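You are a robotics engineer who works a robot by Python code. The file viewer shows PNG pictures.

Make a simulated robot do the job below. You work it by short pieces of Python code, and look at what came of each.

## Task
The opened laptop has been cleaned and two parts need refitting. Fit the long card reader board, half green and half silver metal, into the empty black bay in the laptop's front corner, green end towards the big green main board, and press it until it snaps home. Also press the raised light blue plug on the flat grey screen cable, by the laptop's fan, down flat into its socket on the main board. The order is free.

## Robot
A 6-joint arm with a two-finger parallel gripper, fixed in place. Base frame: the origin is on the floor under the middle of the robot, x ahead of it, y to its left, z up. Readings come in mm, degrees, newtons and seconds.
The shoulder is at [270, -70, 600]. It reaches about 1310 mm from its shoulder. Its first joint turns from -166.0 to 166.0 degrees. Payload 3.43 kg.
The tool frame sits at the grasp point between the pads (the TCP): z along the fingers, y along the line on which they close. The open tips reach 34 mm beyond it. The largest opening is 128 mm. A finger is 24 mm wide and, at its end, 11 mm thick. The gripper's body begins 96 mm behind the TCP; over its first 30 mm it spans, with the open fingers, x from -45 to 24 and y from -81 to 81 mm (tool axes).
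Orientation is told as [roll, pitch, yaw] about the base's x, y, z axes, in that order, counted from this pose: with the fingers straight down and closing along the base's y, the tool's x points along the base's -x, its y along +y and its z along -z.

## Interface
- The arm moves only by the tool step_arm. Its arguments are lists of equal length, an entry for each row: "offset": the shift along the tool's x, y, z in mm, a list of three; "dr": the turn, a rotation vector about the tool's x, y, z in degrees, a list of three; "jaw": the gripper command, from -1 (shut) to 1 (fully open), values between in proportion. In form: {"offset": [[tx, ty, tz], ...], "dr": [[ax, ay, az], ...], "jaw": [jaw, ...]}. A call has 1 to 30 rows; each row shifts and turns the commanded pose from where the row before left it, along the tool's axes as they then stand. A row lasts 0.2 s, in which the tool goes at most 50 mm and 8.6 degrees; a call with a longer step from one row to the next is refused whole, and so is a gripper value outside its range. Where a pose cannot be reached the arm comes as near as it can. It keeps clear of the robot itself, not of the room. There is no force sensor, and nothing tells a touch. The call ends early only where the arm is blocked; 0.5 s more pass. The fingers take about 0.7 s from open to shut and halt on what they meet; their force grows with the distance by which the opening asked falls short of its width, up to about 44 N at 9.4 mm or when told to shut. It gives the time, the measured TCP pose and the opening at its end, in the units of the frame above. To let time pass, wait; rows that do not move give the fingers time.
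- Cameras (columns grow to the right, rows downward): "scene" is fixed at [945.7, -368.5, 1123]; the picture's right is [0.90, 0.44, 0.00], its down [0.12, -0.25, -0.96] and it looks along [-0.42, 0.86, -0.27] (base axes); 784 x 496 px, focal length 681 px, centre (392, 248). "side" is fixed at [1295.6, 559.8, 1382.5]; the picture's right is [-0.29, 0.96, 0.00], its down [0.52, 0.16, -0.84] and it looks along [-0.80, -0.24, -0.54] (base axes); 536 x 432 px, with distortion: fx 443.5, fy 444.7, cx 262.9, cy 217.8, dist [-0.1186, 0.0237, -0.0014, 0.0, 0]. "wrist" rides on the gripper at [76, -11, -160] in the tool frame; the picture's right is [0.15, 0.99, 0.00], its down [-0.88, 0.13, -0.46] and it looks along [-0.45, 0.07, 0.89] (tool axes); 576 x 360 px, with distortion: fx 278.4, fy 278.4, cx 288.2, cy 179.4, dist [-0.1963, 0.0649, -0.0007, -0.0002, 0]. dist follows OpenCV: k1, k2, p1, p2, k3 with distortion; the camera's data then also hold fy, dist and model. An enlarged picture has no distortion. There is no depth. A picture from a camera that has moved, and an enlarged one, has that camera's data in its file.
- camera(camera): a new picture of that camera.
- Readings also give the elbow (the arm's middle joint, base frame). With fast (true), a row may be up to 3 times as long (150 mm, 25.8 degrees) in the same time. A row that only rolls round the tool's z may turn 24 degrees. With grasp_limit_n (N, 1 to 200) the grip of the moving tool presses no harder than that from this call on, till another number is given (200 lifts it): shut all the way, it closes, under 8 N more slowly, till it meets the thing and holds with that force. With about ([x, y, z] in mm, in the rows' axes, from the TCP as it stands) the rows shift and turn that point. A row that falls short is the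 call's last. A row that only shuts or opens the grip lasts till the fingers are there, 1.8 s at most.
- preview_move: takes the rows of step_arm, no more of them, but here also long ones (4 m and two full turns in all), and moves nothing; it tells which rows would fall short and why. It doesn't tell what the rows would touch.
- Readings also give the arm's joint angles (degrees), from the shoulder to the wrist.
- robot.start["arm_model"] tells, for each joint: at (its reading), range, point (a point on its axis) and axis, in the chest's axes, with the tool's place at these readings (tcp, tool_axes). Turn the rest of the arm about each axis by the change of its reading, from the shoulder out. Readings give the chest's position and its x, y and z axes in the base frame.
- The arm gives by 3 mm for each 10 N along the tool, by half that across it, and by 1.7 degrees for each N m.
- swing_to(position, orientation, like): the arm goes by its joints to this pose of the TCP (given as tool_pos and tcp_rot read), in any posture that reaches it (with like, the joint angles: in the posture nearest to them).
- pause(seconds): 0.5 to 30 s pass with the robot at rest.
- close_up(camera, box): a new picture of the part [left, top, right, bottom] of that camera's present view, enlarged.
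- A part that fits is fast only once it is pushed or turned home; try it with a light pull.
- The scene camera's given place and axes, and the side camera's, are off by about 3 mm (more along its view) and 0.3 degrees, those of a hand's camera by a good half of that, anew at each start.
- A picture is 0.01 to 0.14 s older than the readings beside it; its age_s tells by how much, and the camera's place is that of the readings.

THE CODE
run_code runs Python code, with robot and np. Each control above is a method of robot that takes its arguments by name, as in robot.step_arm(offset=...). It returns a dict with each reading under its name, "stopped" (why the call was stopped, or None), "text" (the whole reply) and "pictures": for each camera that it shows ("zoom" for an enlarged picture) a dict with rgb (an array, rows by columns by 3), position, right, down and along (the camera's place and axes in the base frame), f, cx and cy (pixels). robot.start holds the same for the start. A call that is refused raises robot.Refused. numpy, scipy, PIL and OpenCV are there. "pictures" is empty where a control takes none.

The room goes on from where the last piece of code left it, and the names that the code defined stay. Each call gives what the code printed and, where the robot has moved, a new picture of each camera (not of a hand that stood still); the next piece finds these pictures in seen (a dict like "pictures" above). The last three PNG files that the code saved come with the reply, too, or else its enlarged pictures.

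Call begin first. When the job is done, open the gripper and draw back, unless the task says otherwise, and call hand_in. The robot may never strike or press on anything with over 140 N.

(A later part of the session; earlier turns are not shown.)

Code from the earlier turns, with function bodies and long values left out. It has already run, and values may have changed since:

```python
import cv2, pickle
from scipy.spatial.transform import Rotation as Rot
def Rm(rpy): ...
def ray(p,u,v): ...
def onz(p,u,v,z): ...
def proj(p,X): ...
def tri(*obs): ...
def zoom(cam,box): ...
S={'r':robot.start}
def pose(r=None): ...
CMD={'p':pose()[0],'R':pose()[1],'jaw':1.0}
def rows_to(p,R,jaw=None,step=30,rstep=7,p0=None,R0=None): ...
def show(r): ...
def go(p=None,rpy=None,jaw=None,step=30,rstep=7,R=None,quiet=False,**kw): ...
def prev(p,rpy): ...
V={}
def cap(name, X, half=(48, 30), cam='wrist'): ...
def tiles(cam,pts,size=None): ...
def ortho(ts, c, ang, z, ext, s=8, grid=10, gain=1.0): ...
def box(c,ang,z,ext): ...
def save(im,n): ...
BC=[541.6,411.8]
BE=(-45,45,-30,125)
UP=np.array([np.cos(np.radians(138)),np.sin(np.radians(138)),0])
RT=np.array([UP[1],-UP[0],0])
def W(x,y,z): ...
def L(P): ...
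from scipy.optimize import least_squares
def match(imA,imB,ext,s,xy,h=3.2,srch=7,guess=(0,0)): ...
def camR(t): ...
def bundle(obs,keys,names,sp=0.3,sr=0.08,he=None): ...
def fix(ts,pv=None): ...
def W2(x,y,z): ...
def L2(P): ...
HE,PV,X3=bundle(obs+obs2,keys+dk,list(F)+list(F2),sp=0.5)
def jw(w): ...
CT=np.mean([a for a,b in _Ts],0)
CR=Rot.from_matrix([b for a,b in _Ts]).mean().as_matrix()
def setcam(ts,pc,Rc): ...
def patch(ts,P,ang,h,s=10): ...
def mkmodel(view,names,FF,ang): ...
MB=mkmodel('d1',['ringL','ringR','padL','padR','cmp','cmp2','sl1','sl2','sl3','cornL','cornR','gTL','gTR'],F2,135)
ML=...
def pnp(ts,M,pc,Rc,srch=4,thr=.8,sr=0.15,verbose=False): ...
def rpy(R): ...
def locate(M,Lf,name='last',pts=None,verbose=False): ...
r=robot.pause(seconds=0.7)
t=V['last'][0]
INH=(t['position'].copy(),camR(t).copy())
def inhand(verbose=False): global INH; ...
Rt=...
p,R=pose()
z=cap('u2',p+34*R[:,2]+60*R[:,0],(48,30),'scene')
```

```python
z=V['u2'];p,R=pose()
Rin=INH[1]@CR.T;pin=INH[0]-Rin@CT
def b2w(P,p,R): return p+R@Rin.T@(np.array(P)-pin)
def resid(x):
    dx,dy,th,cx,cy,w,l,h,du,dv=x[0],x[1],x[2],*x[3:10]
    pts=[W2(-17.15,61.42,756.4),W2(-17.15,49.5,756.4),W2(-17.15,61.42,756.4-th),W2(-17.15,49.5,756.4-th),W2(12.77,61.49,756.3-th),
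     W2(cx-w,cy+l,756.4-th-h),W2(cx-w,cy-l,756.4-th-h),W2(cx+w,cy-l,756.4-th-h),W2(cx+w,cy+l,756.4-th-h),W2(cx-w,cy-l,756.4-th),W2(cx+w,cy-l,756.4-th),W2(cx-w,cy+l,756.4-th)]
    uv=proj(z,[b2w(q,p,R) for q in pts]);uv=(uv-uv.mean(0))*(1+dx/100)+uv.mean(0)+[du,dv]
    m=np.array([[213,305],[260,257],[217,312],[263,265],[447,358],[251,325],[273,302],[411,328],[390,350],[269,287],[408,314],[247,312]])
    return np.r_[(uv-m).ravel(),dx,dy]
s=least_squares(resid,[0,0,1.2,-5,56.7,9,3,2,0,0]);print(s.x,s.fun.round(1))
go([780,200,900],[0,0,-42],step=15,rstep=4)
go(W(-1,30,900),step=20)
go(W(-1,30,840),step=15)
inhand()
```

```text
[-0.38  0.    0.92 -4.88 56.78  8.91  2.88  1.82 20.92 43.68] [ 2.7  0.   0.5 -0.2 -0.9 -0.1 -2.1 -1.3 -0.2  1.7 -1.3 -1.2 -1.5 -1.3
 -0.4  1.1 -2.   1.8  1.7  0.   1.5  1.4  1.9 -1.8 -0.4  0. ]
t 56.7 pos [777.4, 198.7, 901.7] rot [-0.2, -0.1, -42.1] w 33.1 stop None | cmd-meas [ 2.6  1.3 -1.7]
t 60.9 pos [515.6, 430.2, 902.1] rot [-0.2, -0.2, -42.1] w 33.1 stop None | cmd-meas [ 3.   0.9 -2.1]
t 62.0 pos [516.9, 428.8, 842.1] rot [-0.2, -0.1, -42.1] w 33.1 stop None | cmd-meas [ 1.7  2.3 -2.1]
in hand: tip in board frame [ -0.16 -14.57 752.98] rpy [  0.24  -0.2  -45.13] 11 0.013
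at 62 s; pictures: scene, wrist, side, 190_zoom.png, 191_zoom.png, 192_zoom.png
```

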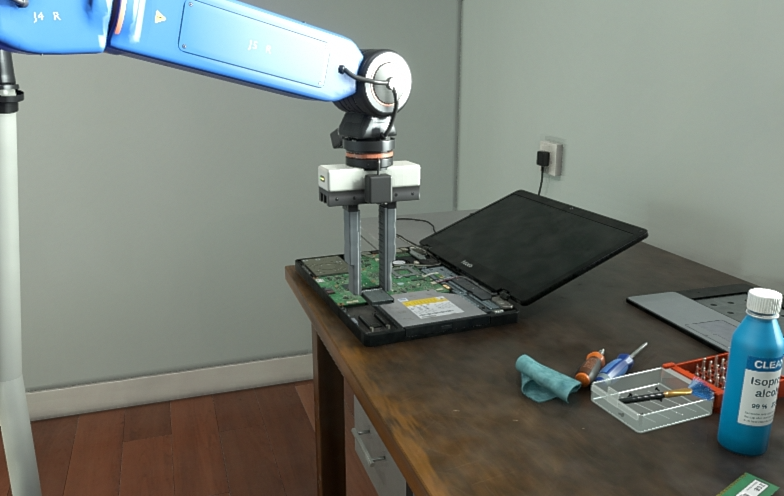

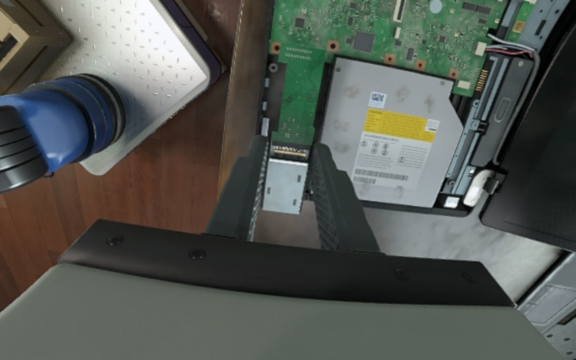

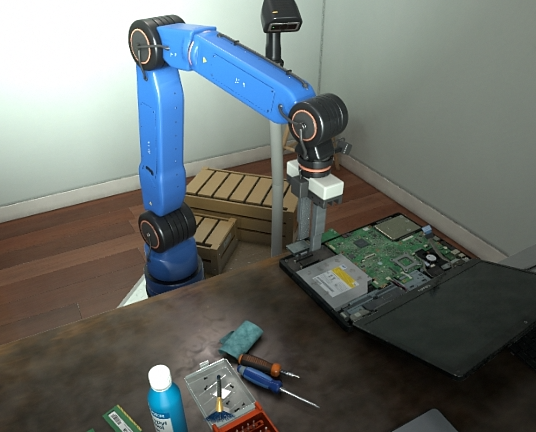

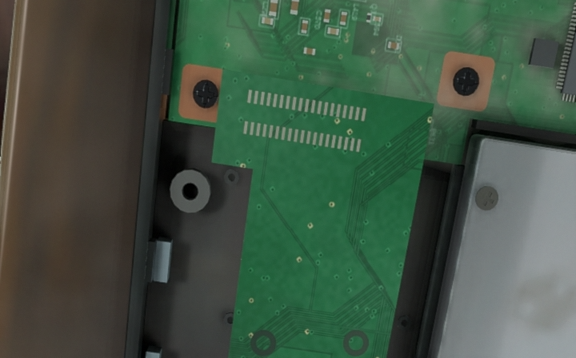

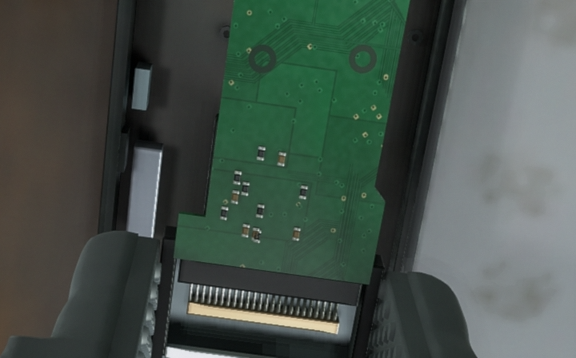

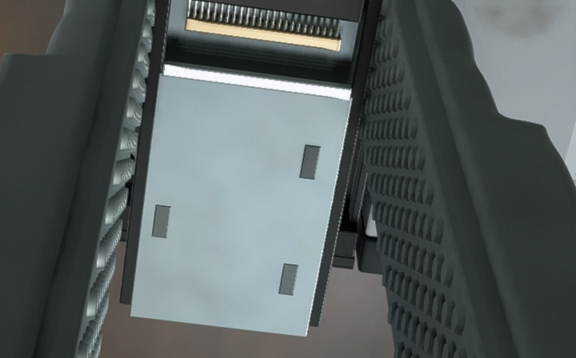

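```python
t7=fix(V['bay7'],PV['bay7'])
im=ortho(t7,BC,138,766.9,BE,s=10,grid=0).astype(float).mean(2)
for x0 in (-13,10.7):
    ys=np.arange(8,45,1.);xs=[]
    for y in ys:
        row=im[int((BE[3]-y)*10)-4:int((BE[3]-y)*10)+5].mean(0);i0=int((x0-BE[0])*10);seg=row[i0-12:i0+13];w=np.clip(seg-(seg.min()+seg.max())/2,0,None)
        xs.append(BE[0]+(i0-12+(w*np.arange(25)).sum()/w.sum())/10)
    c=np.polyfit(ys,xs,1);print(c,np.degrees(c[0]))
im=ortho(t7,BC,138,771.7,BE,s=10,grid=0).astype(float).mean(2)
ys=np.arange(-15,95,2.);xs=[]
for y in ys:
    row=im[int((BE[3]-y)*10)-4:int((BE[3]-y)*10)+5].mean(0);i0=int((21-BE[0])*10);g=np.diff(row[i0:i0+60]);i=g.argmax();xs.append(21+(i+.5)/10)
c=np.polyfit(ys,xs,1);print('dvd',c,np.degrees(c[0]))
save(ortho(t7,BC,138,769.76,(-35,35,85,125),s=14,grid=5,gain=1.3),'a.png')
save(ortho(t7,BC,138,771.5,(-40,35,-32,50),s=10,grid=5,gain=2),'b.png')
for i,(x,y) in enumerate([(-15.5,114.5),(-4,120),(2.5,116.5),(6,113),(-22,120),(31.5,115.5),(-9,122)]):
    P=W(x,y,768.3);ML['m%d'%i]=(P,patch(t7,P,138,2.0),2.0,138)
```

```text
[ -0.01 -12.52] -0.6048902440414856
[-0.01 11.15] -0.5753013307231108
dvd [-0.01 23.83] -0.4249643675284941
at 62 s; pictures: a.png, b.png
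```

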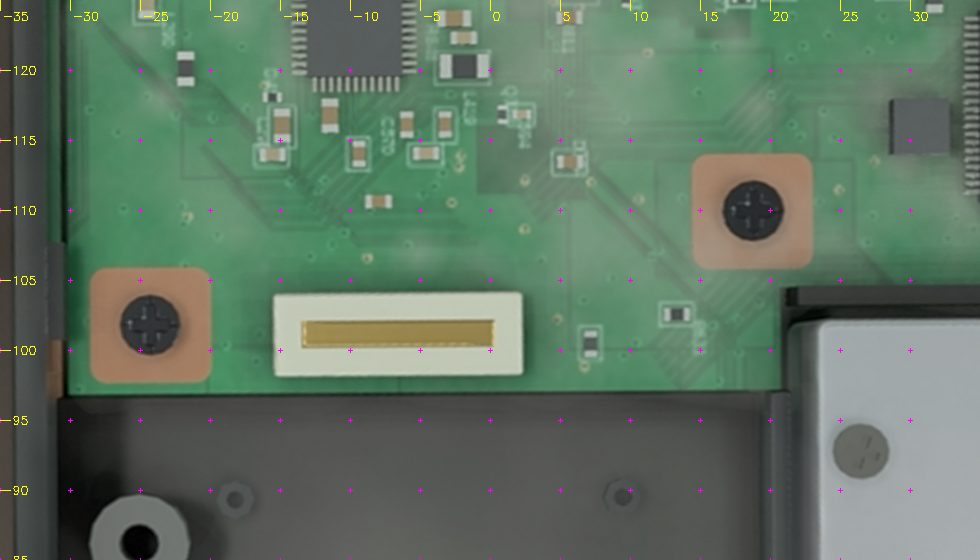

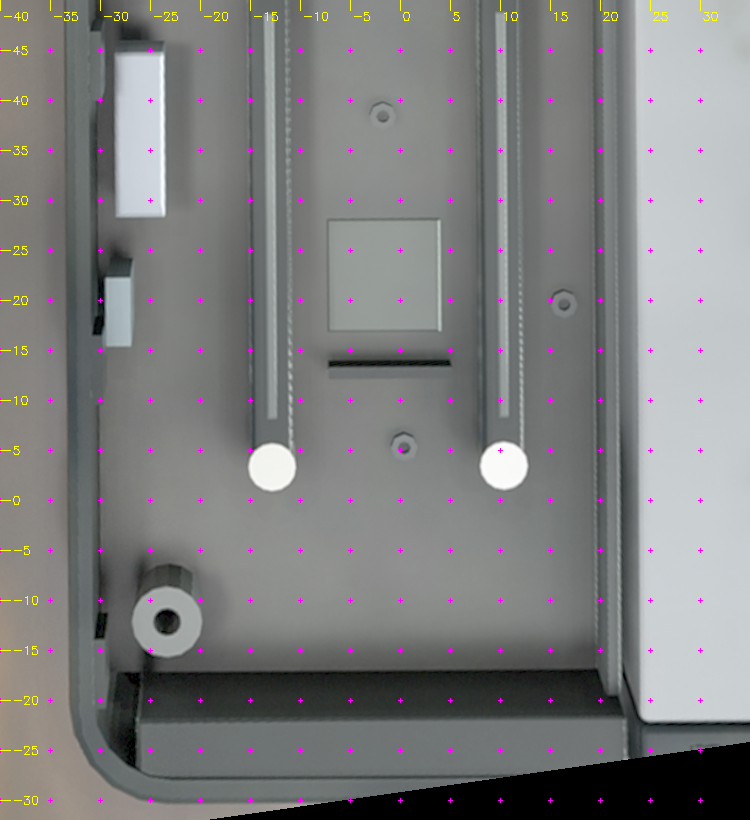

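```python
ML2={n:ML[n] for n in ['scrA','scrB','dvd','boss1','c3']+['m%d'%i for i in range(7)]}
def bstate(verbose=False,M=ML2):
    p,R=locate(M,L,verbose=verbose)
    Rin=INH[1]@CR.T;pin=INH[0]-Rin@CT
    T=lambda P:p+R@Rin.T@(np.array(P)-pin)
    Rb=R@Rin.T
    con=L(T(W2(-4.88,56.75,756.55)));end=L(T(W2(-.18,-65.45,756.55)))
    e=Rot.from_matrix(Rot.from_euler('z',3.37,degrees=True).as_matrix()@Rb.T).as_rotvec()
    print('  conn top',con,'(want -6.55,101.2)  cage end',end,'rot err (rt,up,z)',np.degrees([e@RT,e@UP,e[2]]))
    return p,R,T,e
def correct(ztip,dy=0.2,rot=True,g=1.0):
    p,R,T,e=ST
    dR=Rot.from_rotvec(e*(1 if rot else 0)).as_matrix()
    con=T(W2(-4.88,56.75,756.55));con2=p+dR@(con-p);tip2=p+dR@R[:,2]*34
    d=(W(-6.55,101.15+dy,0)-con2)*g;d[2]=ztip-tip2[2]
    go(CMD['p']+d,R=dR@CMD['R'],step=3,quiet=True)
ST=bstate(True)
correct(790);ST=bstate(True)
correct(781);ST=bstate(True)
z=cap('s1',W(0,35,772),(65,41),'scene');save(z['rgb'],'a.png')
```

```text
{'scrA': np.float64(0.05), 'scrB': np.float64(0.01), 'dvd': np.float64(0.02), 'boss1': np.float64(0.03), 'c3': np.float64(0.01), 'm0': np.float64(0.0), 'm1': np.float64(0.02), 'm2': np.float64(0.01), 'm3': np.float64(0.01), 'm4': np.float64(0.02), 'm5': np.float64(0.02)}
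vis TCP [ -3.67  30.16 841.23] tip [ -3.76  30.1  807.23] rpy [ -0.16  -0.09 -42.08] n 11 e 0.018 | read [ -3.9  29.7 842.1] cmd [ -1.  30. 840.]
  conn top [ -8.52 101.42 810.97] (want -6.55,101.2)  cage end [ -3.71 -20.78 810.69] rot err (rt,up,z) [-0.12 -0.4   0.32]
{'scrA': np.float64(0.01), 'scrB': np.float64(0.01), 'dvd': np.float64(0.02), 'boss1': np.float64(0.03), 'c3': np.float64(0.01), 'm0': np.float64(0.0), 'm1': np.float64(0.02), 'm2': np.float64(0.01), 'm3': np.float64(0.01), 'm4': np.float64(0.01), 'm5': np.float64(0.01)}
vis TCP [ -1.4   30.67 824.2 ] tip [ -1.24  30.46 790.2 ] rpy [  0.26  -0.34 -42.07] n 11 e 0.01 | read [ -1.7  30.2 823.2] cmd [  1.15  30.02 822.77]
  conn top [ -6.03 101.8  793.6 ] (want -6.55,101.2)  cage end [ -1.22 -20.4  793.89] rot err (rt,up,z) [0.14 0.03 0.31]
{'scrA': np.float64(0.01), 'scrB': np.float64(0.01), 'dvd': np.float64(0.04), 'boss1': np.float64(0.03), 'c3': np.float64(0.01), 'm0': np.float64(0.01), 'm1': np.float64(0.01), 'm2': np.float64(0.01), 'm3': np.float64(0.0), 'm4': np.float64(0.01), 'm5': np.float64(0.01)}
vis TCP [ -1.21  30.31 815.42] tip [ -1.14  30.15 781.42] rpy [  0.12  -0.28 -41.56] n 11 e 0.01 | read [ -0.8  30.3 815.1] cmd [  1.04  29.52 813.56]
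  conn top [ -6.56 101.43 784.9 ] (want -6.55,101.2)  cage end [ -0.65 -20.72 785.06] rot err (rt,up,z) [ 0.08 -0.12 -0.2 ]
at 65 s; pictures: scene, wrist, side, a.png
```

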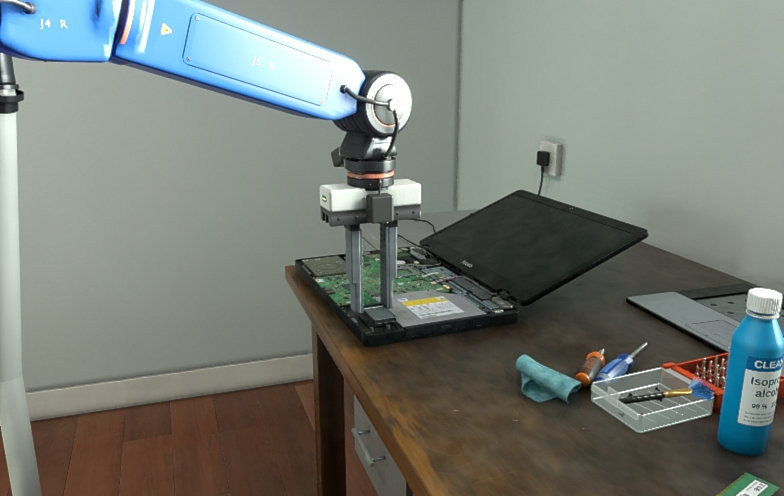

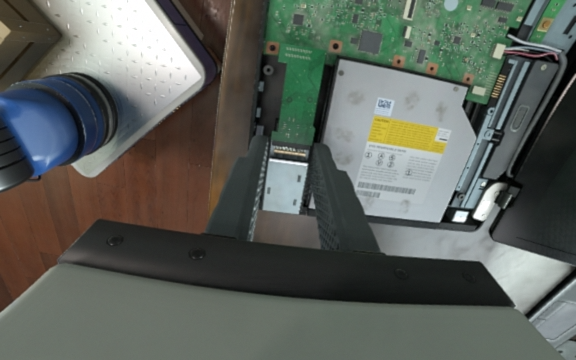

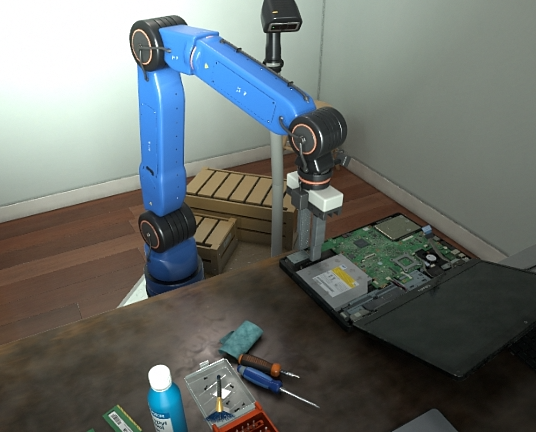

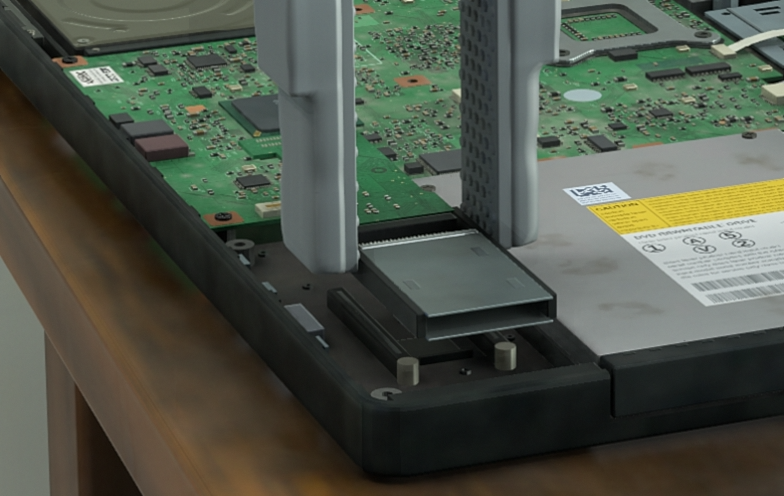

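```python
correct(776,rot=False);ST=bstate()
correct(774,rot=False,g=.6);ST=bstate()
correct(772.4,rot=False,g=.6);ST=bstate()
z=cap('s1',W(0,35,772),(55,35),'scene');save(z['rgb'],'a.png')
z=cap('s2',W(0,35,772),(40,32),'side');save(z['rgb'],'b.png')
```

```text
vis TCP [ -1.09  30.21 810.  ] tip [ -0.99  30.07 776.  ] rpy [  0.16  -0.24 -41.57] n 11 e 0.012 | read [ -0.8  31.1 810.6] cmd [  1.04  29.45 808.14]
  conn top [ -6.41 101.35 779.52] (want -6.55,101.2)  cage end [ -0.51 -20.8  779.6 ] rot err (rt,up,z) [ 0.04 -0.08 -0.19]
vis TCP [ -1.2   30.31 807.92] tip [ -1.07  30.16 773.92] rpy [  0.21  -0.26 -41.56] n 11 e 0.014 | read [ -0.6  29.6 806.7] cmd [  0.96  29.45 806.15]
  conn top [ -6.5  101.44 777.42] (want -6.55,101.2)  cage end [ -0.59 -20.71 777.54] rot err (rt,up,z) [ 0.06 -0.02 -0.2 ]
vis TCP [ -1.19  30.39 805.98] tip [ -1.14  30.25 771.98] rpy [  0.09  -0.24 -41.56] n 11 e 0.011 | read [ -0.9  29.6 806.8] cmd [  0.93  29.4  804.63]
  conn top [ -6.55 101.52 775.51] (want -6.55,101.2)  cage end [ -0.65 -20.61 775.58] rot err (rt,up,z) [ 0.04 -0.15 -0.2 ]
at 67 s; pictures: scene, wrist, side, a.png, b.png
```

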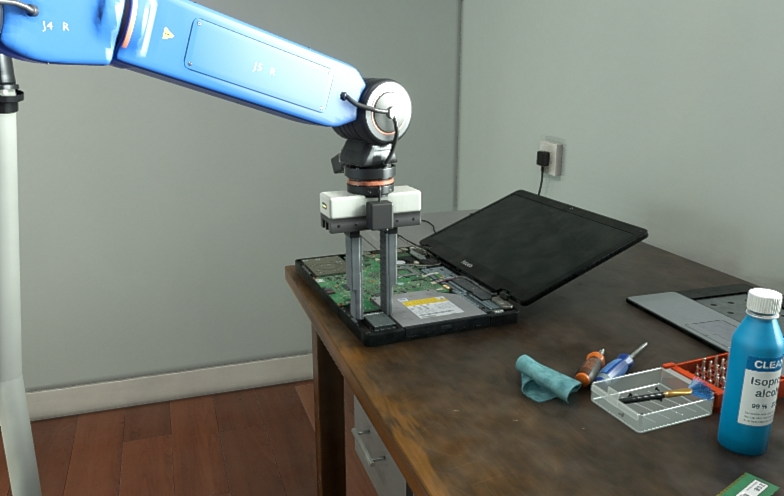

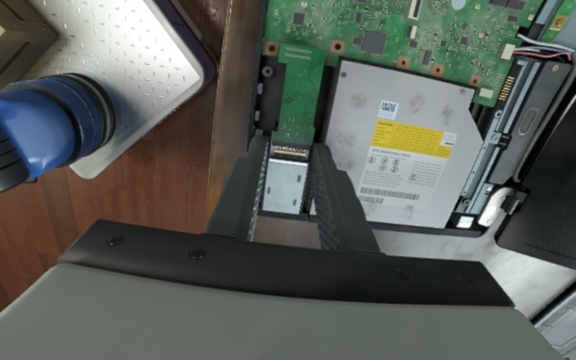

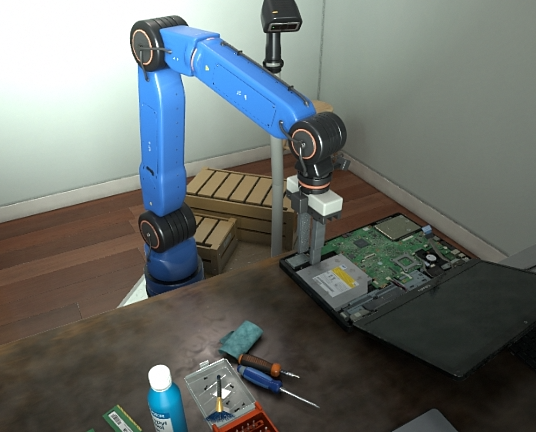

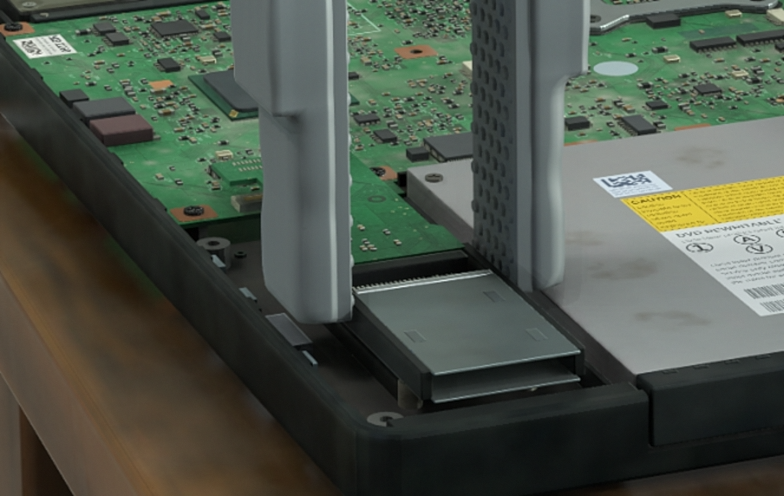

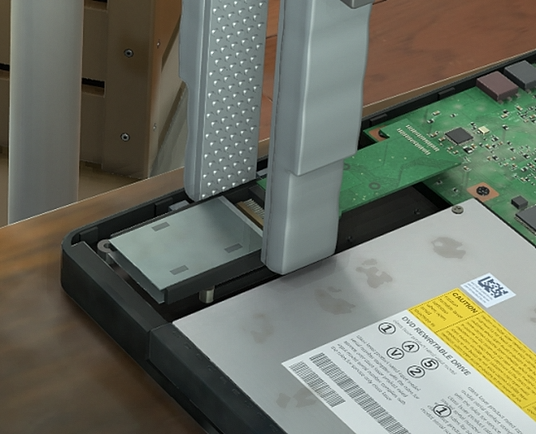

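```python
r=go(jaw=jw(38))
r=robot.pause(seconds=0.6);S['r']=r
def boardpose(guess=None,verbose=False,M=ML2,names=None):
    # board pose in the laptop frame from one set of pictures
    global BP
    pts=np.array([W(x,y,772) for x in(-30,36) for y in(-24,126)])
    p,R=locate(M,L,pts=pts);ts=V['last'];pc=ts[0]['position'];Rc=camR(ts[0])
    Rb,tb=BP   # world = Rb@board+tb
    MM=MB if names is None else {n:MB[n] for n in names}
    pb,Rcb,n,e=pnp(ts,MM,Rb.T@(pc-tb),Rb.T@Rc,sr=2.0,verbose=verbose,srch=3)
    Rb=Rc@Rcb.T;tb=pc-Rb@pb;BP=(Rb,tb)
    T=lambda P:Rb@P+tb
    e2=Rot.from_matrix(Rb@Rot.from_euler('z',3.37,degrees=True).as_matrix().T).as_rotvec()
    print('  board: conn',L(T(W2(-4.88,56.75,756.55))),'end',L(T(W2(-.18,-65.45,756.55))),'rot',np.degrees([e2@RT,e2@UP,e2[2]]),n,round(e,3))
Rb=Rot.from_euler('z',3.37,degrees=True).as_matrix();BP=(Rb,W(-6.55,101.4,774)-Rb@W2(-4.88,56.75,756.55))
MB.pop('gTL',None);MB.pop('gTR',None)
boardpose(verbose=True)
z=cap('s1',W(0,35,772),(55,35),'scene');save(z['rgb'],'a.png')
z=cap('s2',W(0,35,772),(40,32),'side');save(z['rgb'],'b.png')
```

```text
t 68.0 pos [519.0, 430.6, 807.1] rot [0.4, 0.1, -41.6] w 38.5 stop None | cmd-meas [ 1.4  1.6 -2.5]
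vis TCP [ -1.43  30.21 806.26] tip [ -1.26  30.33 772.26] rpy [  0.29   0.2  -41.56] n 11 e 0.016 | read [ -1.2  29.4 807.1] cmd [  0.93  29.4  804.63]
{'ringL': np.float64(0.01), 'ringR': np.float64(0.02), 'padL': np.float64(0.01), 'padR': np.float64(0.01), 'cmp': np.float64(0.04), 'cmp2': np.float64(0.04), 'sl1': np.float64(0.03), 'sl2': np.float64(0.03), 'sl3': np.float64(0.03), 'cornL': np.float64(0.14), 'cornR': np.float64(0.05)}
  board: conn [ -6.57 101.72 771.57] end [ -0.85 -20.44 771.72] rot [-0.07 -0.06  0.11] 11 0.028
at 69 s; pictures: scene, wrist, side, a.png, b.png
```

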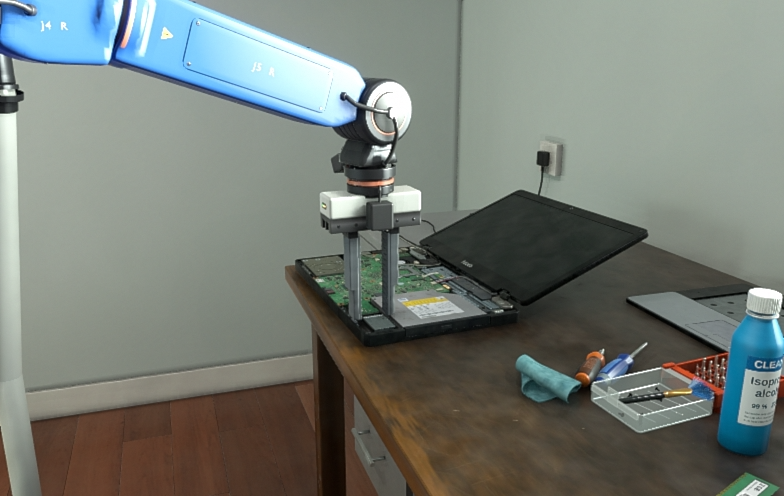

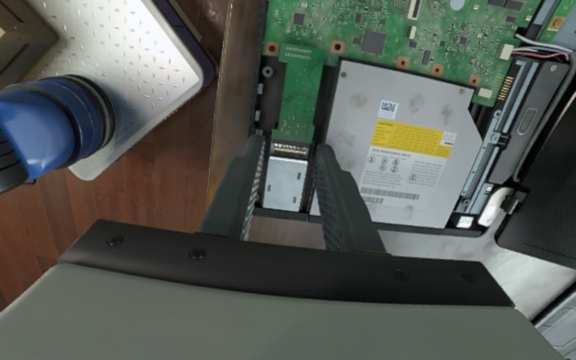

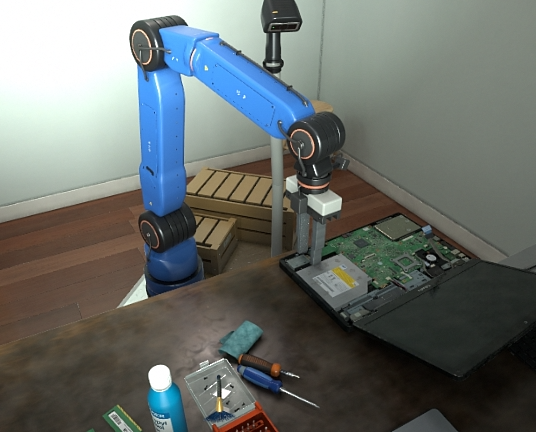

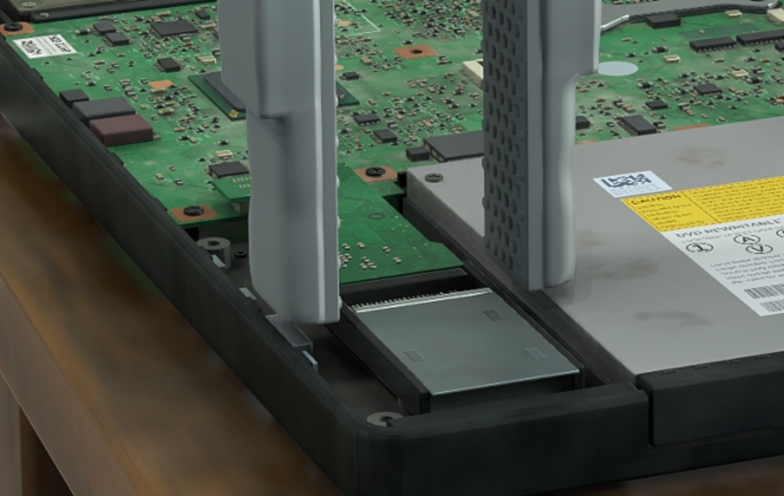

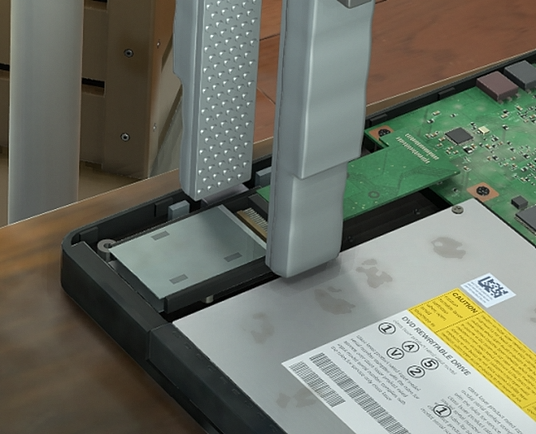

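```python
go(CMD['p']+[0,0,15],step=5)
boardpose()
def fixed_views(tag):
    V[tag+'sc']=zoom('scene',[330,288,420,345]);V[tag+'si']=zoom('side',[275,230,351,292])
fixed_views('pre')
go(jaw=-1,grasp_limit_n=30)
r=robot.pause(seconds=0.6);S['r']=r
go(CMD['p']+UP*64+RT*-3,step=15)
t7=fix(V['bay7'],PV['bay7'])
p,R=locate(ML2,L,verbose=True)
fixed_views('hov')
save(V['presc']['rgb'],'a.png');save(V['hovsc']['rgb'],'b.png');save(V['hovsi']['rgb'],'c.png')
```

```text
t 69.7 pos [520.0, 429.8, 818.9] rot [0.4, 0.2, -41.6] w 38.5 stop None | cmd-meas [0.4 2.4 0.7]
vis TCP [ -1.54  29.13 820.57] tip [ -1.34  29.28 786.57] rpy [  0.33   0.25 -41.57] n 11 e 0.016 | read [ -1.1  28.1 818.9] cmd [  0.93  29.4  819.63]
  board: conn [ -6.56 101.7  771.46] end [ -0.85 -20.45 771.62] rot [-0.07 -0.11  0.1 ] 11 0.017
t 71.2 pos [518.4, 430.7, 821.1] rot [0.3, 0.2, -41.5] w 0.0 stop None | cmd-meas [ 2.   1.5 -1.5]
t 73.2 pos [469.5, 470.6, 820.5] rot [0.3, -0.2, -41.7] w 0.0 stop None | cmd-meas [ 1.3  2.2 -0.9]
{'scrA': np.float64(0.04), 'scrB': np.float64(0.0), 'boss1': np.float64(0.02), 'c3': np.float64(0.03), 'm0': np.float64(0.02), 'm1': np.float64(0.02), 'm2': np.float64(0.05), 'm3': np.float64(0.03), 'm4': np.float64(0.05), 'm5': np.float64(0.4)}
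vis TCP [ -5.18  92.32 820.67] tip [ -4.95  92.25 786.67] rpy [  0.4   -0.12 -41.57] n 10 e 0.027 | read [ -4.5  92.9 820.5] cmd [ -2.07  93.4  819.63]
at 73 s; pictures: scene, wrist, side, a.png, b.png, c.png
```

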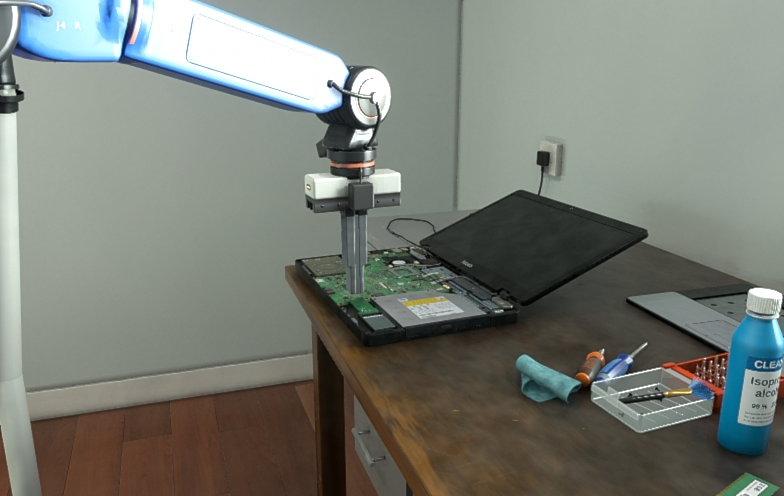

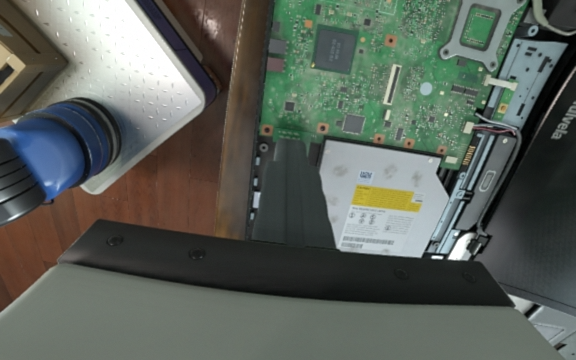

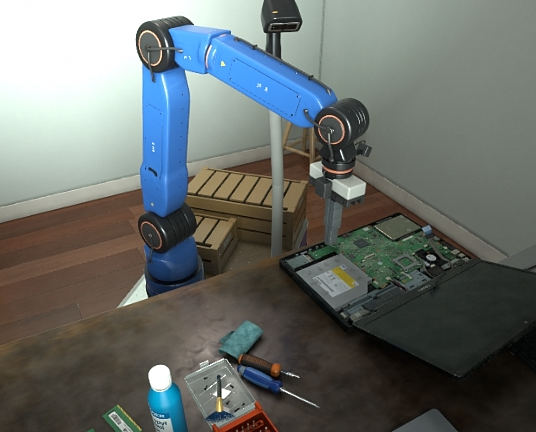

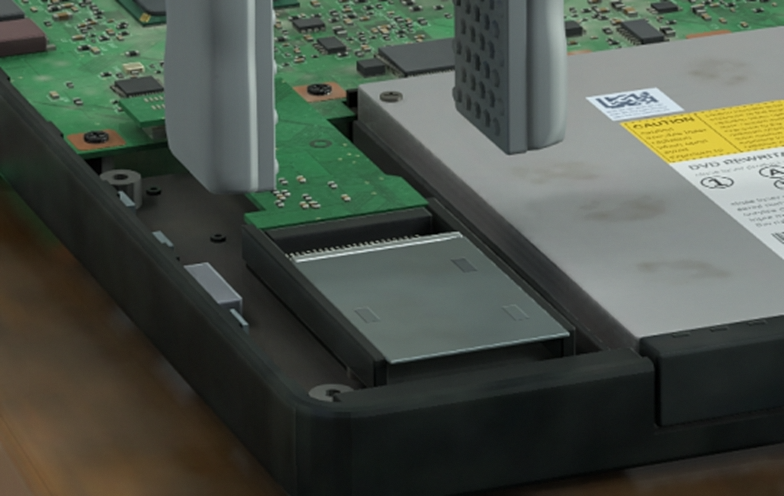

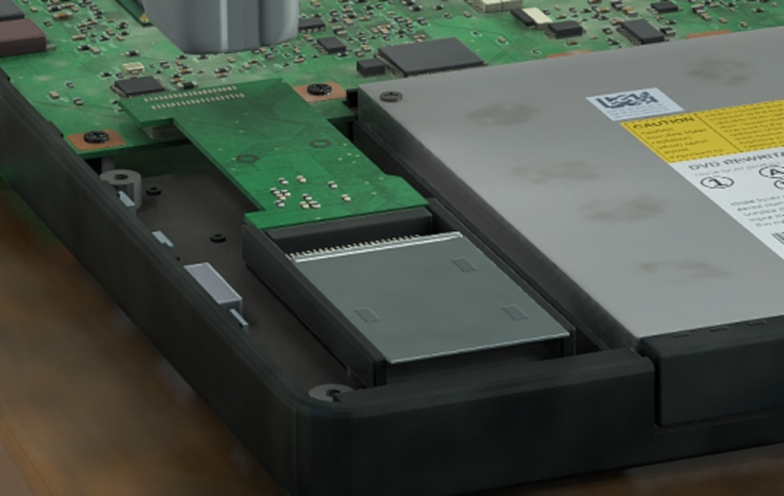

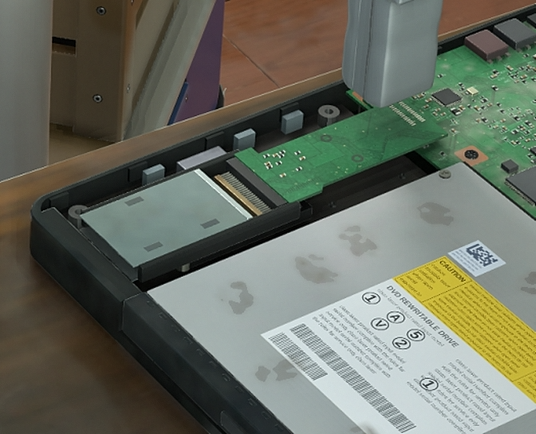

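```python
def track(A,B,pts,h=14,s=25):
    out={}
    for n,(u,v) in pts.items():
        T=A[v-h:v+h+1,u-h:u+h+1].astype('f4');x0=max(0,u-h-s);y0=max(0,v-h-s);I=B[y0:v+h+s+1,x0:u+h+s+1].astype('f4')
        c=cv2.matchTemplate(I,T,cv2.TM_CCOEFF_NORMED);j,i=np.unravel_index(c.argmax(),c.shape);di=dj=0
        if 0<i<c.shape[1]-1 and 0<j<c.shape[0]-1:
            di=.5*(c[j,i-1]-c[j,i+1])/(c[j,i-1]-2*c[j,i]+c[j,i+1]);dj=.5*(c[j-1,i]-c[j+1,i])/(c[j-1,i]-2*c[j,i]+c[j+1,i])
        out[n]=(round(float(x0+i+di+h-u),1),round(float(y0+j+dj+h-v),1)) if c.max()>.7 else None
    return out
TP={'endR':(514,313),'strip':(455,237),'cmp':(305,195),'ring':(320,144),'dvd':(391,97)}
print('px/mm',V['hovsc']['f']/np.dot(W(0,30,771)-V['hovsc']['position'],V['hovsc']['along']))
ML3={n:ML[n] for n in ['scrA','scrB','boss1','c3','m0','m1','m2','m3','m4']}
def pstep(dz,M=ML3,d=(0,0,0)):
    go(CMD['p']+[0,0,-dz]+np.array(d),step=2,quiet=True);p,R=locate(M,L)
    V['cur']=zoom('scene',[330,288,420,345]);print('    give %.2f'%(p[2]-CMD['p'][2]),track(V['hovsc']['rgb'],V['cur']['rgb'],TP))
pstep(11,d=UP*3)
for dz in (2.5,1.5,1.5,1.5): pstep(dz)
save(V['cur']['rgb'],'a.png')
```

```text
px/mm 6.124624456907927
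vis TCP [ -4.48  95.46 809.62] tip [ -4.3   95.45 775.62] rpy [  0.3   -0.01 -41.57] n 9 e 0.033 | read [ -4.2  95.7 810.2] cmd [ -2.07  96.4  808.63]
    give 0.99 {'endR': (-0.0, -0.0), 'strip': (-0.0, 0.0), 'cmp': (0.0, -0.0), 'ring': (-0.0, 0.0), 'dvd': (0.1, -0.0)}
vis TCP [ -4.89  95.78 807.46] tip [ -4.72  95.81 773.46] rpy [  0.29   0.05 -41.55] n 9 e 0.032 | read [ -5.5  96.9 807.5] cmd [ -2.07  96.4  806.13]
    give 1.34 {'endR': (-0.0, -0.0), 'strip': (-0.0, 0.0), 'cmp': (0.0, -0.0), 'ring': (-0.0, -0.0), 'dvd': (0.1, -0.0)}
vis TCP [ -5.    95.91 805.71] tip [ -4.74  95.93 771.71] rpy [  0.44   0.04 -41.56] n 9 e 0.031 | read [ -5.4  97.6 805.4] cmd [ -2.07  96.4  804.63]
    give 1.08 {'endR': (-0.0, -0.0), 'strip': (-0.0, 0.0), 'cmp': (0.0, -0.0), 'ring': (-0.0, -0.0), 'dvd': (0.1, -0.0)}
vis TCP [ -5.02  95.88 805.48] tip [ -4.75  95.9  771.48] rpy [  0.45   0.02 -41.56] n 9 e 0.033 | read [ -5.4  97.6 805.2] cmd [ -2.07  96.4  803.13]
    give 2.35 {'endR': (0.0, -0.0), 'strip': (-0.0, 0.0), 'cmp': (0.0, -0.0), 'ring': (0.0, 0.0), 'dvd': (0.1, -0.0)}
vis TCP [ -4.91  95.75 805.49] tip [ -4.61  95.75 771.5 ] rpy [  0.51  -0.01 -41.56] n 9 e 0.034 | read [ -5.3  97.5 805.2] cmd [ -2.07  96.4  801.63]
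    give 3.87 {'endR': (2.1, -1.1), 'strip': (2.3, -0.7), 'cmp': (2.0, -0.5), 'ring': (2.0, -0.2), 'dvd': (0.1, -0.0)}
at 77 s; pictures: scene, wrist, side, a.png
```

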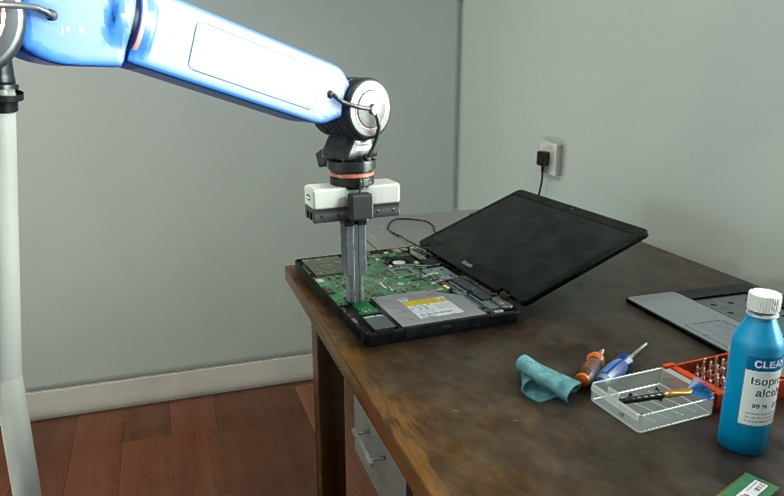

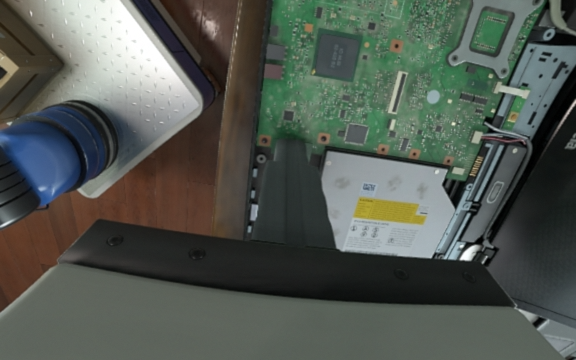

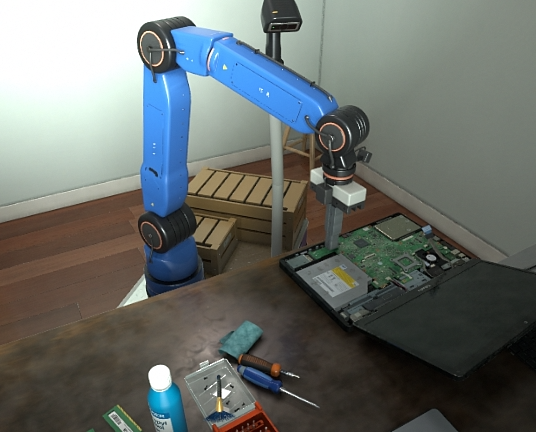

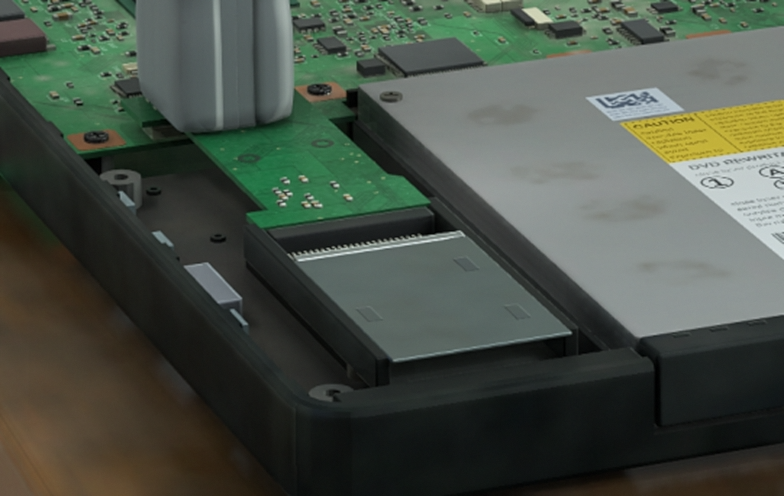

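```python
for dz in (1.5,1.5,1.5): pstep(dz)
pstep(-9)
pstep(-12)
save(V['cur']['rgb'],'a.png')
```

```text
vis TCP [ -4.92  95.74 805.44] tip [ -4.61  95.74 771.44] rpy [  0.51   0.   -41.56] n 9 e 0.032 | read [ -5.3  97.5 805.2] cmd [ -2.07  96.4  800.13]
    give 5.31 {'endR': (2.1, -1.1), 'strip': (2.2, -0.7), 'cmp': (2.0, -0.5), 'ring': (2.0, -0.2), 'dvd': (0.1, -0.0)}
vis TCP [ -4.92  95.72 805.41] tip [ -4.6   95.74 771.41] rpy [  0.53   0.02 -41.56] n 9 e 0.031 | read [ -5.3  97.5 805.2] cmd [ -2.07  96.4  798.63]
    give 6.79 {'endR': (2.1, -1.1), 'strip': (2.3, -0.7), 'cmp': (2.0, -0.5), 'ring': (2.0, -0.2), 'dvd': (0.1, -0.0)}
vis TCP [ -4.86  95.73 805.35] tip [ -4.6   95.79 771.35] rpy [  0.43   0.09 -41.58] n 9 e 0.034 | read [ -5.4  97.4 805.1] cmd [ -2.07  96.4  797.13]
    give 8.22 {'endR': (2.1, -1.2), 'strip': (2.2, -0.7), 'cmp': (2.0, -0.4), 'ring': (2.0, -0.1), 'dvd': (0.1, 0.0)}
vis TCP [ -5.82  96.17 807.86] tip [ -5.64  96.18 773.86] rpy [  0.3    0.02 -41.56] n 9 e 0.036 | read [ -6.3  97.9 807.2] cmd [ -2.07  96.4  806.13]
    give 1.73 {'endR': (2.5, -0.7), 'strip': (2.8, -0.7), 'cmp': (2.7, -0.8), 'ring': (2.5, -0.8), 'dvd': (0.1, -0.0)}
vis TCP [ -3.62  96.51 819.67] tip [ -3.43  96.55 785.67] rpy [  0.33   0.07 -41.57] n 9 e 0.031 | read [ -3.9  97.6 820. ] cmd [ -2.07  96.4  818.13]
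    give 1.55 {'endR': (2.5, -1.1), 'strip': (2.8, -0.7), 'cmp': (2.7, -0.8), 'ring': (2.5, -0.8), 'dvd': (-0.0, 0.0)}
at 81 s; pictures: scene, wrist, side, a.png
```

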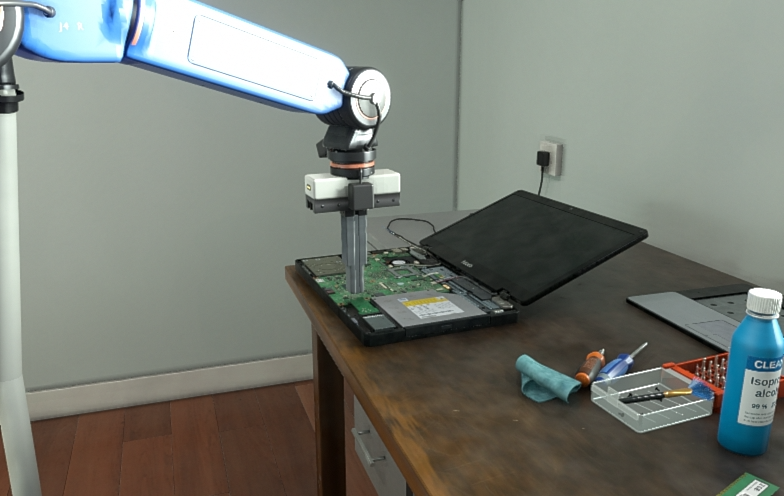

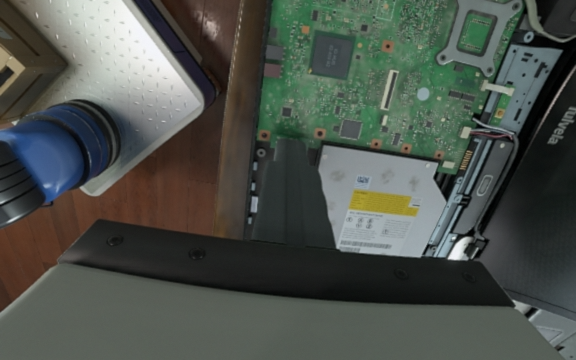

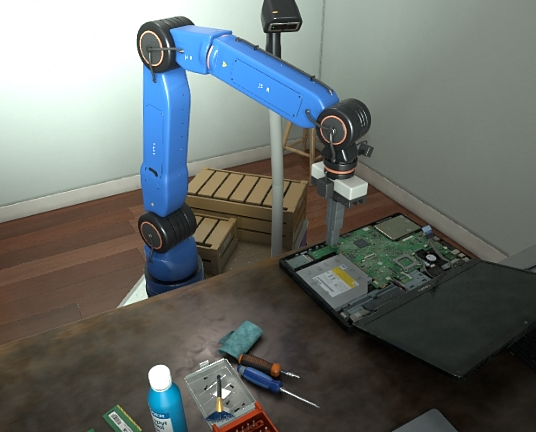

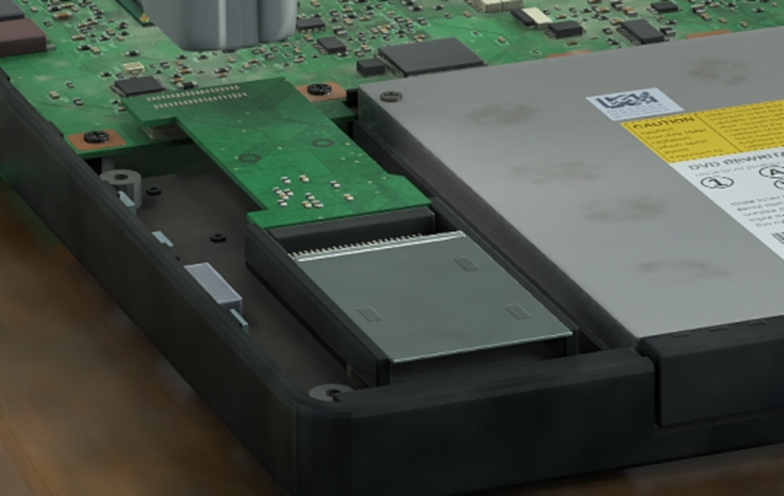

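```python
go(CMD['p']-UP*66+RT*3,jaw=jw(60),step=15)
r=robot.pause(seconds=0.5);S['r']=r
boardpose(verbose=True)
save(ortho(V['last'],BC,138,771.6,BE,s=7,gain=1.5),'a.png')
```

```text
t 81.9 pos [518.3, 431.7, 820.1] rot [0.6, 0.2, -41.4] w 60.2 stop None | cmd-meas [ 1.3  1.1 -2. ]
vis TCP [ -1.35  30.6  820.1 ] tip [ -1.02  30.68 786.1 ] rpy [  0.54   0.12 -41.46] n 11 e 0.016 | read [ -0.7  30.8 820.2] cmd [  0.93  30.4  818.13]
{'ringL': np.float64(0.01), 'ringR': np.float64(0.0), 'padL': np.float64(0.01), 'padR': np.float64(0.0), 'cmp': np.float64(0.01), 'cmp2': np.float64(0.01), 'sl1': np.float64(0.02), 'sl2': np.float64(0.02), 'sl3': np.float64(0.03), 'cornL': np.float64(0.09), 'cornR': np.float64(0.03)}
  board: conn [ -6.24 101.34 771.72] end [ -0.53 -20.81 771.69] rot [ 0.02 -0.08  0.11] 11 0.013
at 82 s; pictures: scene, wrist, side, a.png
```

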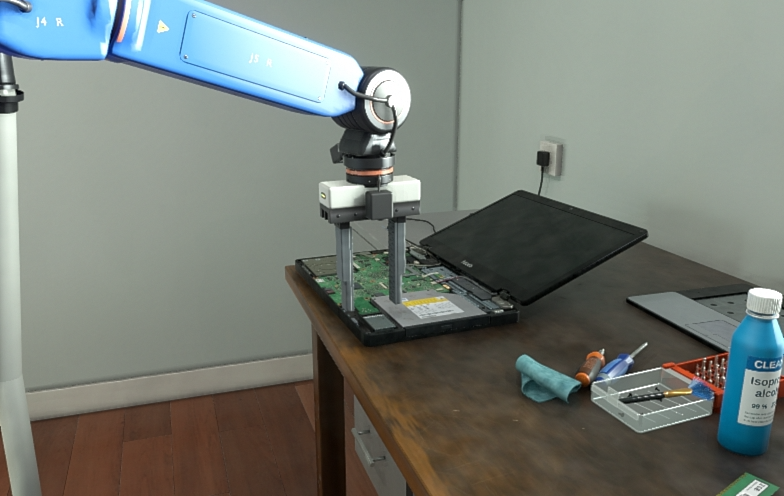

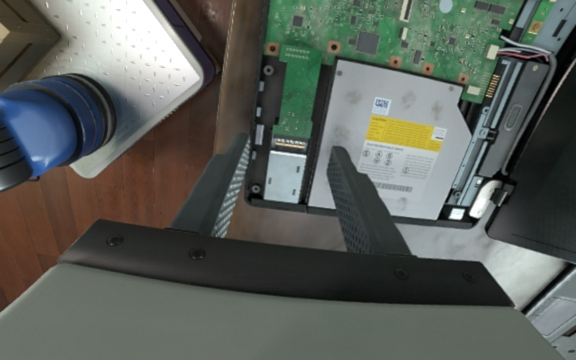

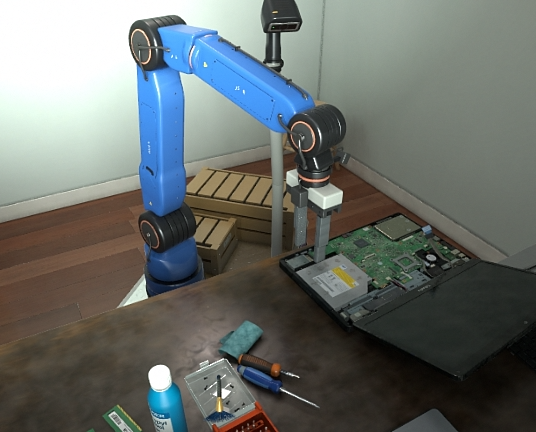

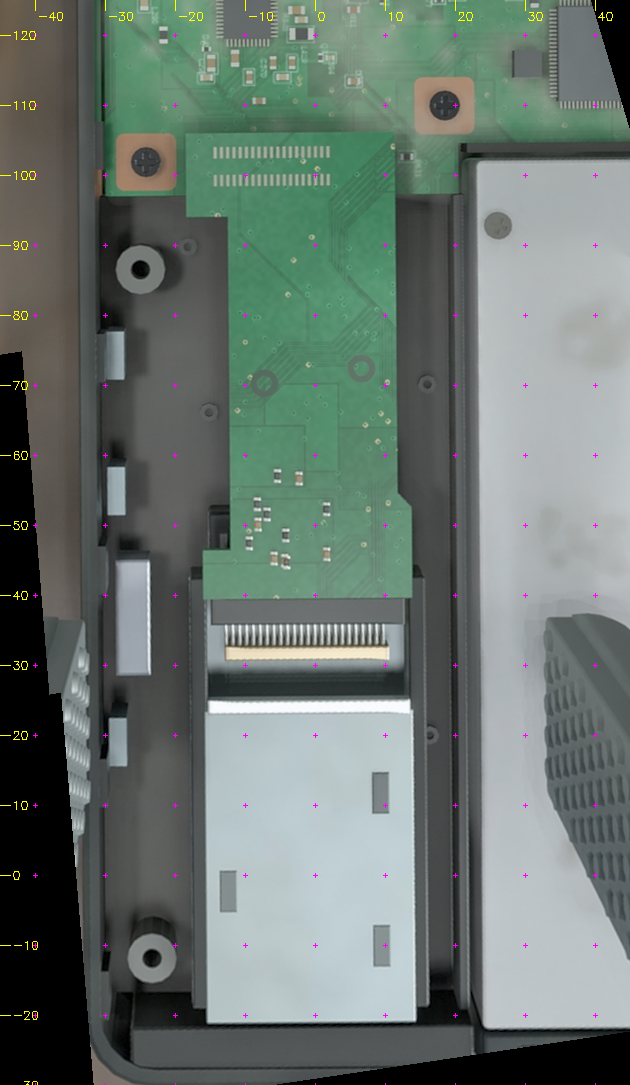

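```python
go(jaw=-1);r=robot.pause(seconds=0.6);S['r']=r
V['hovsc']=zoom('scene',[330,288,420,345])
TP={'endR':(516,312),'endL':(390,357),'cornR':(568,335),'pads':(197,95),'tab':(135,110),'dvd':(391,97)}
pstep(11,ML2,d=-UP*14)
for dz in (3.5,2,3): pstep(dz,ML2)
pstep(-3,ML2)
pstep(0,ML2,d=-RT*1.2)
pstep(0,ML2,d=-RT*1.2)
save(V['cur']['rgb'],'a.png')
pstep(-6,ML2)
pstep(-12,ML2)
```

```text
t 84.8 pos [517.9, 431.6, 820.6] rot [0.6, 0.1, -41.4] w 0.3 stop None | cmd-meas [ 1.7  1.2 -2.5]
vis TCP [ -2.01  15.59 809.6 ] tip [ -1.7  15.6 775.6] rpy [  0.53   0.01 -41.43] n 10 e 0.022 | read [ -3.   16.7 808.2] cmd [  0.93  16.4  807.13]
    give 2.47 {'endR': (0.1, -0.1), 'endL': (0.0, 0.0), 'cornR': (-0.0, 0.0), 'pads': (0.0, 0.0), 'tab': (0.0, 0.0), 'dvd': None}
vis TCP [ -2.13  16.47 806.44] tip [ -1.82  16.44 772.44] rpy [  0.52  -0.05 -41.45] n 10 e 0.028 | read [ -2.3  17.2 806.2] cmd [  0.93  16.4  803.63]
    give 2.81 {'endR': (0.1, -0.1), 'endL': (0.0, 0.0), 'cornR': (-0.0, 0.0), 'pads': (0.0, 0.0), 'tab': (0.1, 0.0), 'dvd': (25.0, -25.0)}
vis TCP [ -1.52  16.19 805.85] tip [ -1.21  16.2  771.85] rpy [  0.53   0.02 -41.47] n 10 e 0.024 | read [ -1.6  16.2 805.8] cmd [  0.93  16.4  801.63]
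    give 4.22 {'endR': (-0.1, 0.2), 'endL': (0.3, 0.4), 'cornR': (-0.0, 0.4), 'pads': (0.0, -0.2), 'tab': (0.2, -0.1), 'dvd': None}
vis TCP [ -1.57  16.19 805.81] tip [ -1.22  16.2  771.82] rpy [  0.58   0.02 -41.47] n 10 e 0.024 | read [ -1.7  16.1 805.8] cmd [  0.93  16.4  798.63]
    give 7.19 {'endR': (-0.2, 0.3), 'endL': (0.2, 0.6), 'cornR': (-0.1, 0.5), 'pads': (0.1, -0.2), 'tab': (0.2, -0.1), 'dvd': None}
vis TCP [ -1.54  16.2  805.85] tip [ -1.24  16.21 771.86] rpy [  0.5    0.02 -41.47] n 10 e 0.026 | read [ -1.6  16.2 805.8] cmd [  0.93  16.4  801.63]
    give 4.23 {'endR': (-0.2, 0.2), 'endL': (0.3, 0.4), 'cornR': (-0.2, 0.4), 'pads': (0.1, -0.2), 'tab': (0.2, -0.1), 'dvd': None}
vis TCP [ -1.61  16.21 805.86] tip [ -1.26  16.22 771.86] rpy [  0.59  -0.   -41.48] n 10 e 0.026 | read [ -1.8  16.2 805.9] cmd [ -0.27  16.4  801.63]
    give 4.23 {'endR': (-0.2, 0.2), 'endL': (0.2, 0.4), 'cornR': (-0.2, 0.5), 'pads': (0.1, -0.2), 'tab': (0.2, -0.1), 'dvd': None}
vis TCP [ -3.08  16.04 805.76] tip [ -2.65  16.11 771.76] rpy [  0.72   0.11 -41.45] n 10 e 0.027 | read [ -3.4  16.2 805.3] cmd [ -1.47  16.4  801.63]
    give 4.14 {'endR': (-0.4, 0.3), 'endL': (-0.3, 0.4), 'cornR': (-0.4, 0.5), 'pads': (0.2, -0.2), 'tab': (0.3, -0.1), 'dvd': (23.0, -25.0)}
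vis TCP [ -4.63  16.43 810.09] tip [ -4.25  16.5  776.1 ] rpy [  0.65   0.1  -41.45] n 11 e 0.027 | read [ -5.4  16.1 811. ] cmd [ -1.47  16.4  807.63]
    give 2.47 {'endR': (0.0, -0.0), 'endL': (-0.0, 0.0), 'cornR': (-0.1, 0.0), 'pads': (-0.0, 0.0), 'tab': (0.0, 0.0), 'dvd': (13.5, -24.2)}
vis TCP [ -4.58  16.11 820.71] tip [ -4.21  16.17 786.71] rpy [  0.62   0.1  -41.46] n 11 e 0.021 | read [ -4.8  15.8 820.2] cmd [ -1.47  16.4  819.63]
    give 1.08 {'endR': (-0.0, -0.0), 'endL': (0.0, -0.0), 'cornR': (-0.1, -0.0), 'pads': (-0.0, 0.0), 'tab': (0.0, 0.0), 'dvd': (15.3, 23.5)}
at 93 s; pictures: scene, wrist, side, a.png
```

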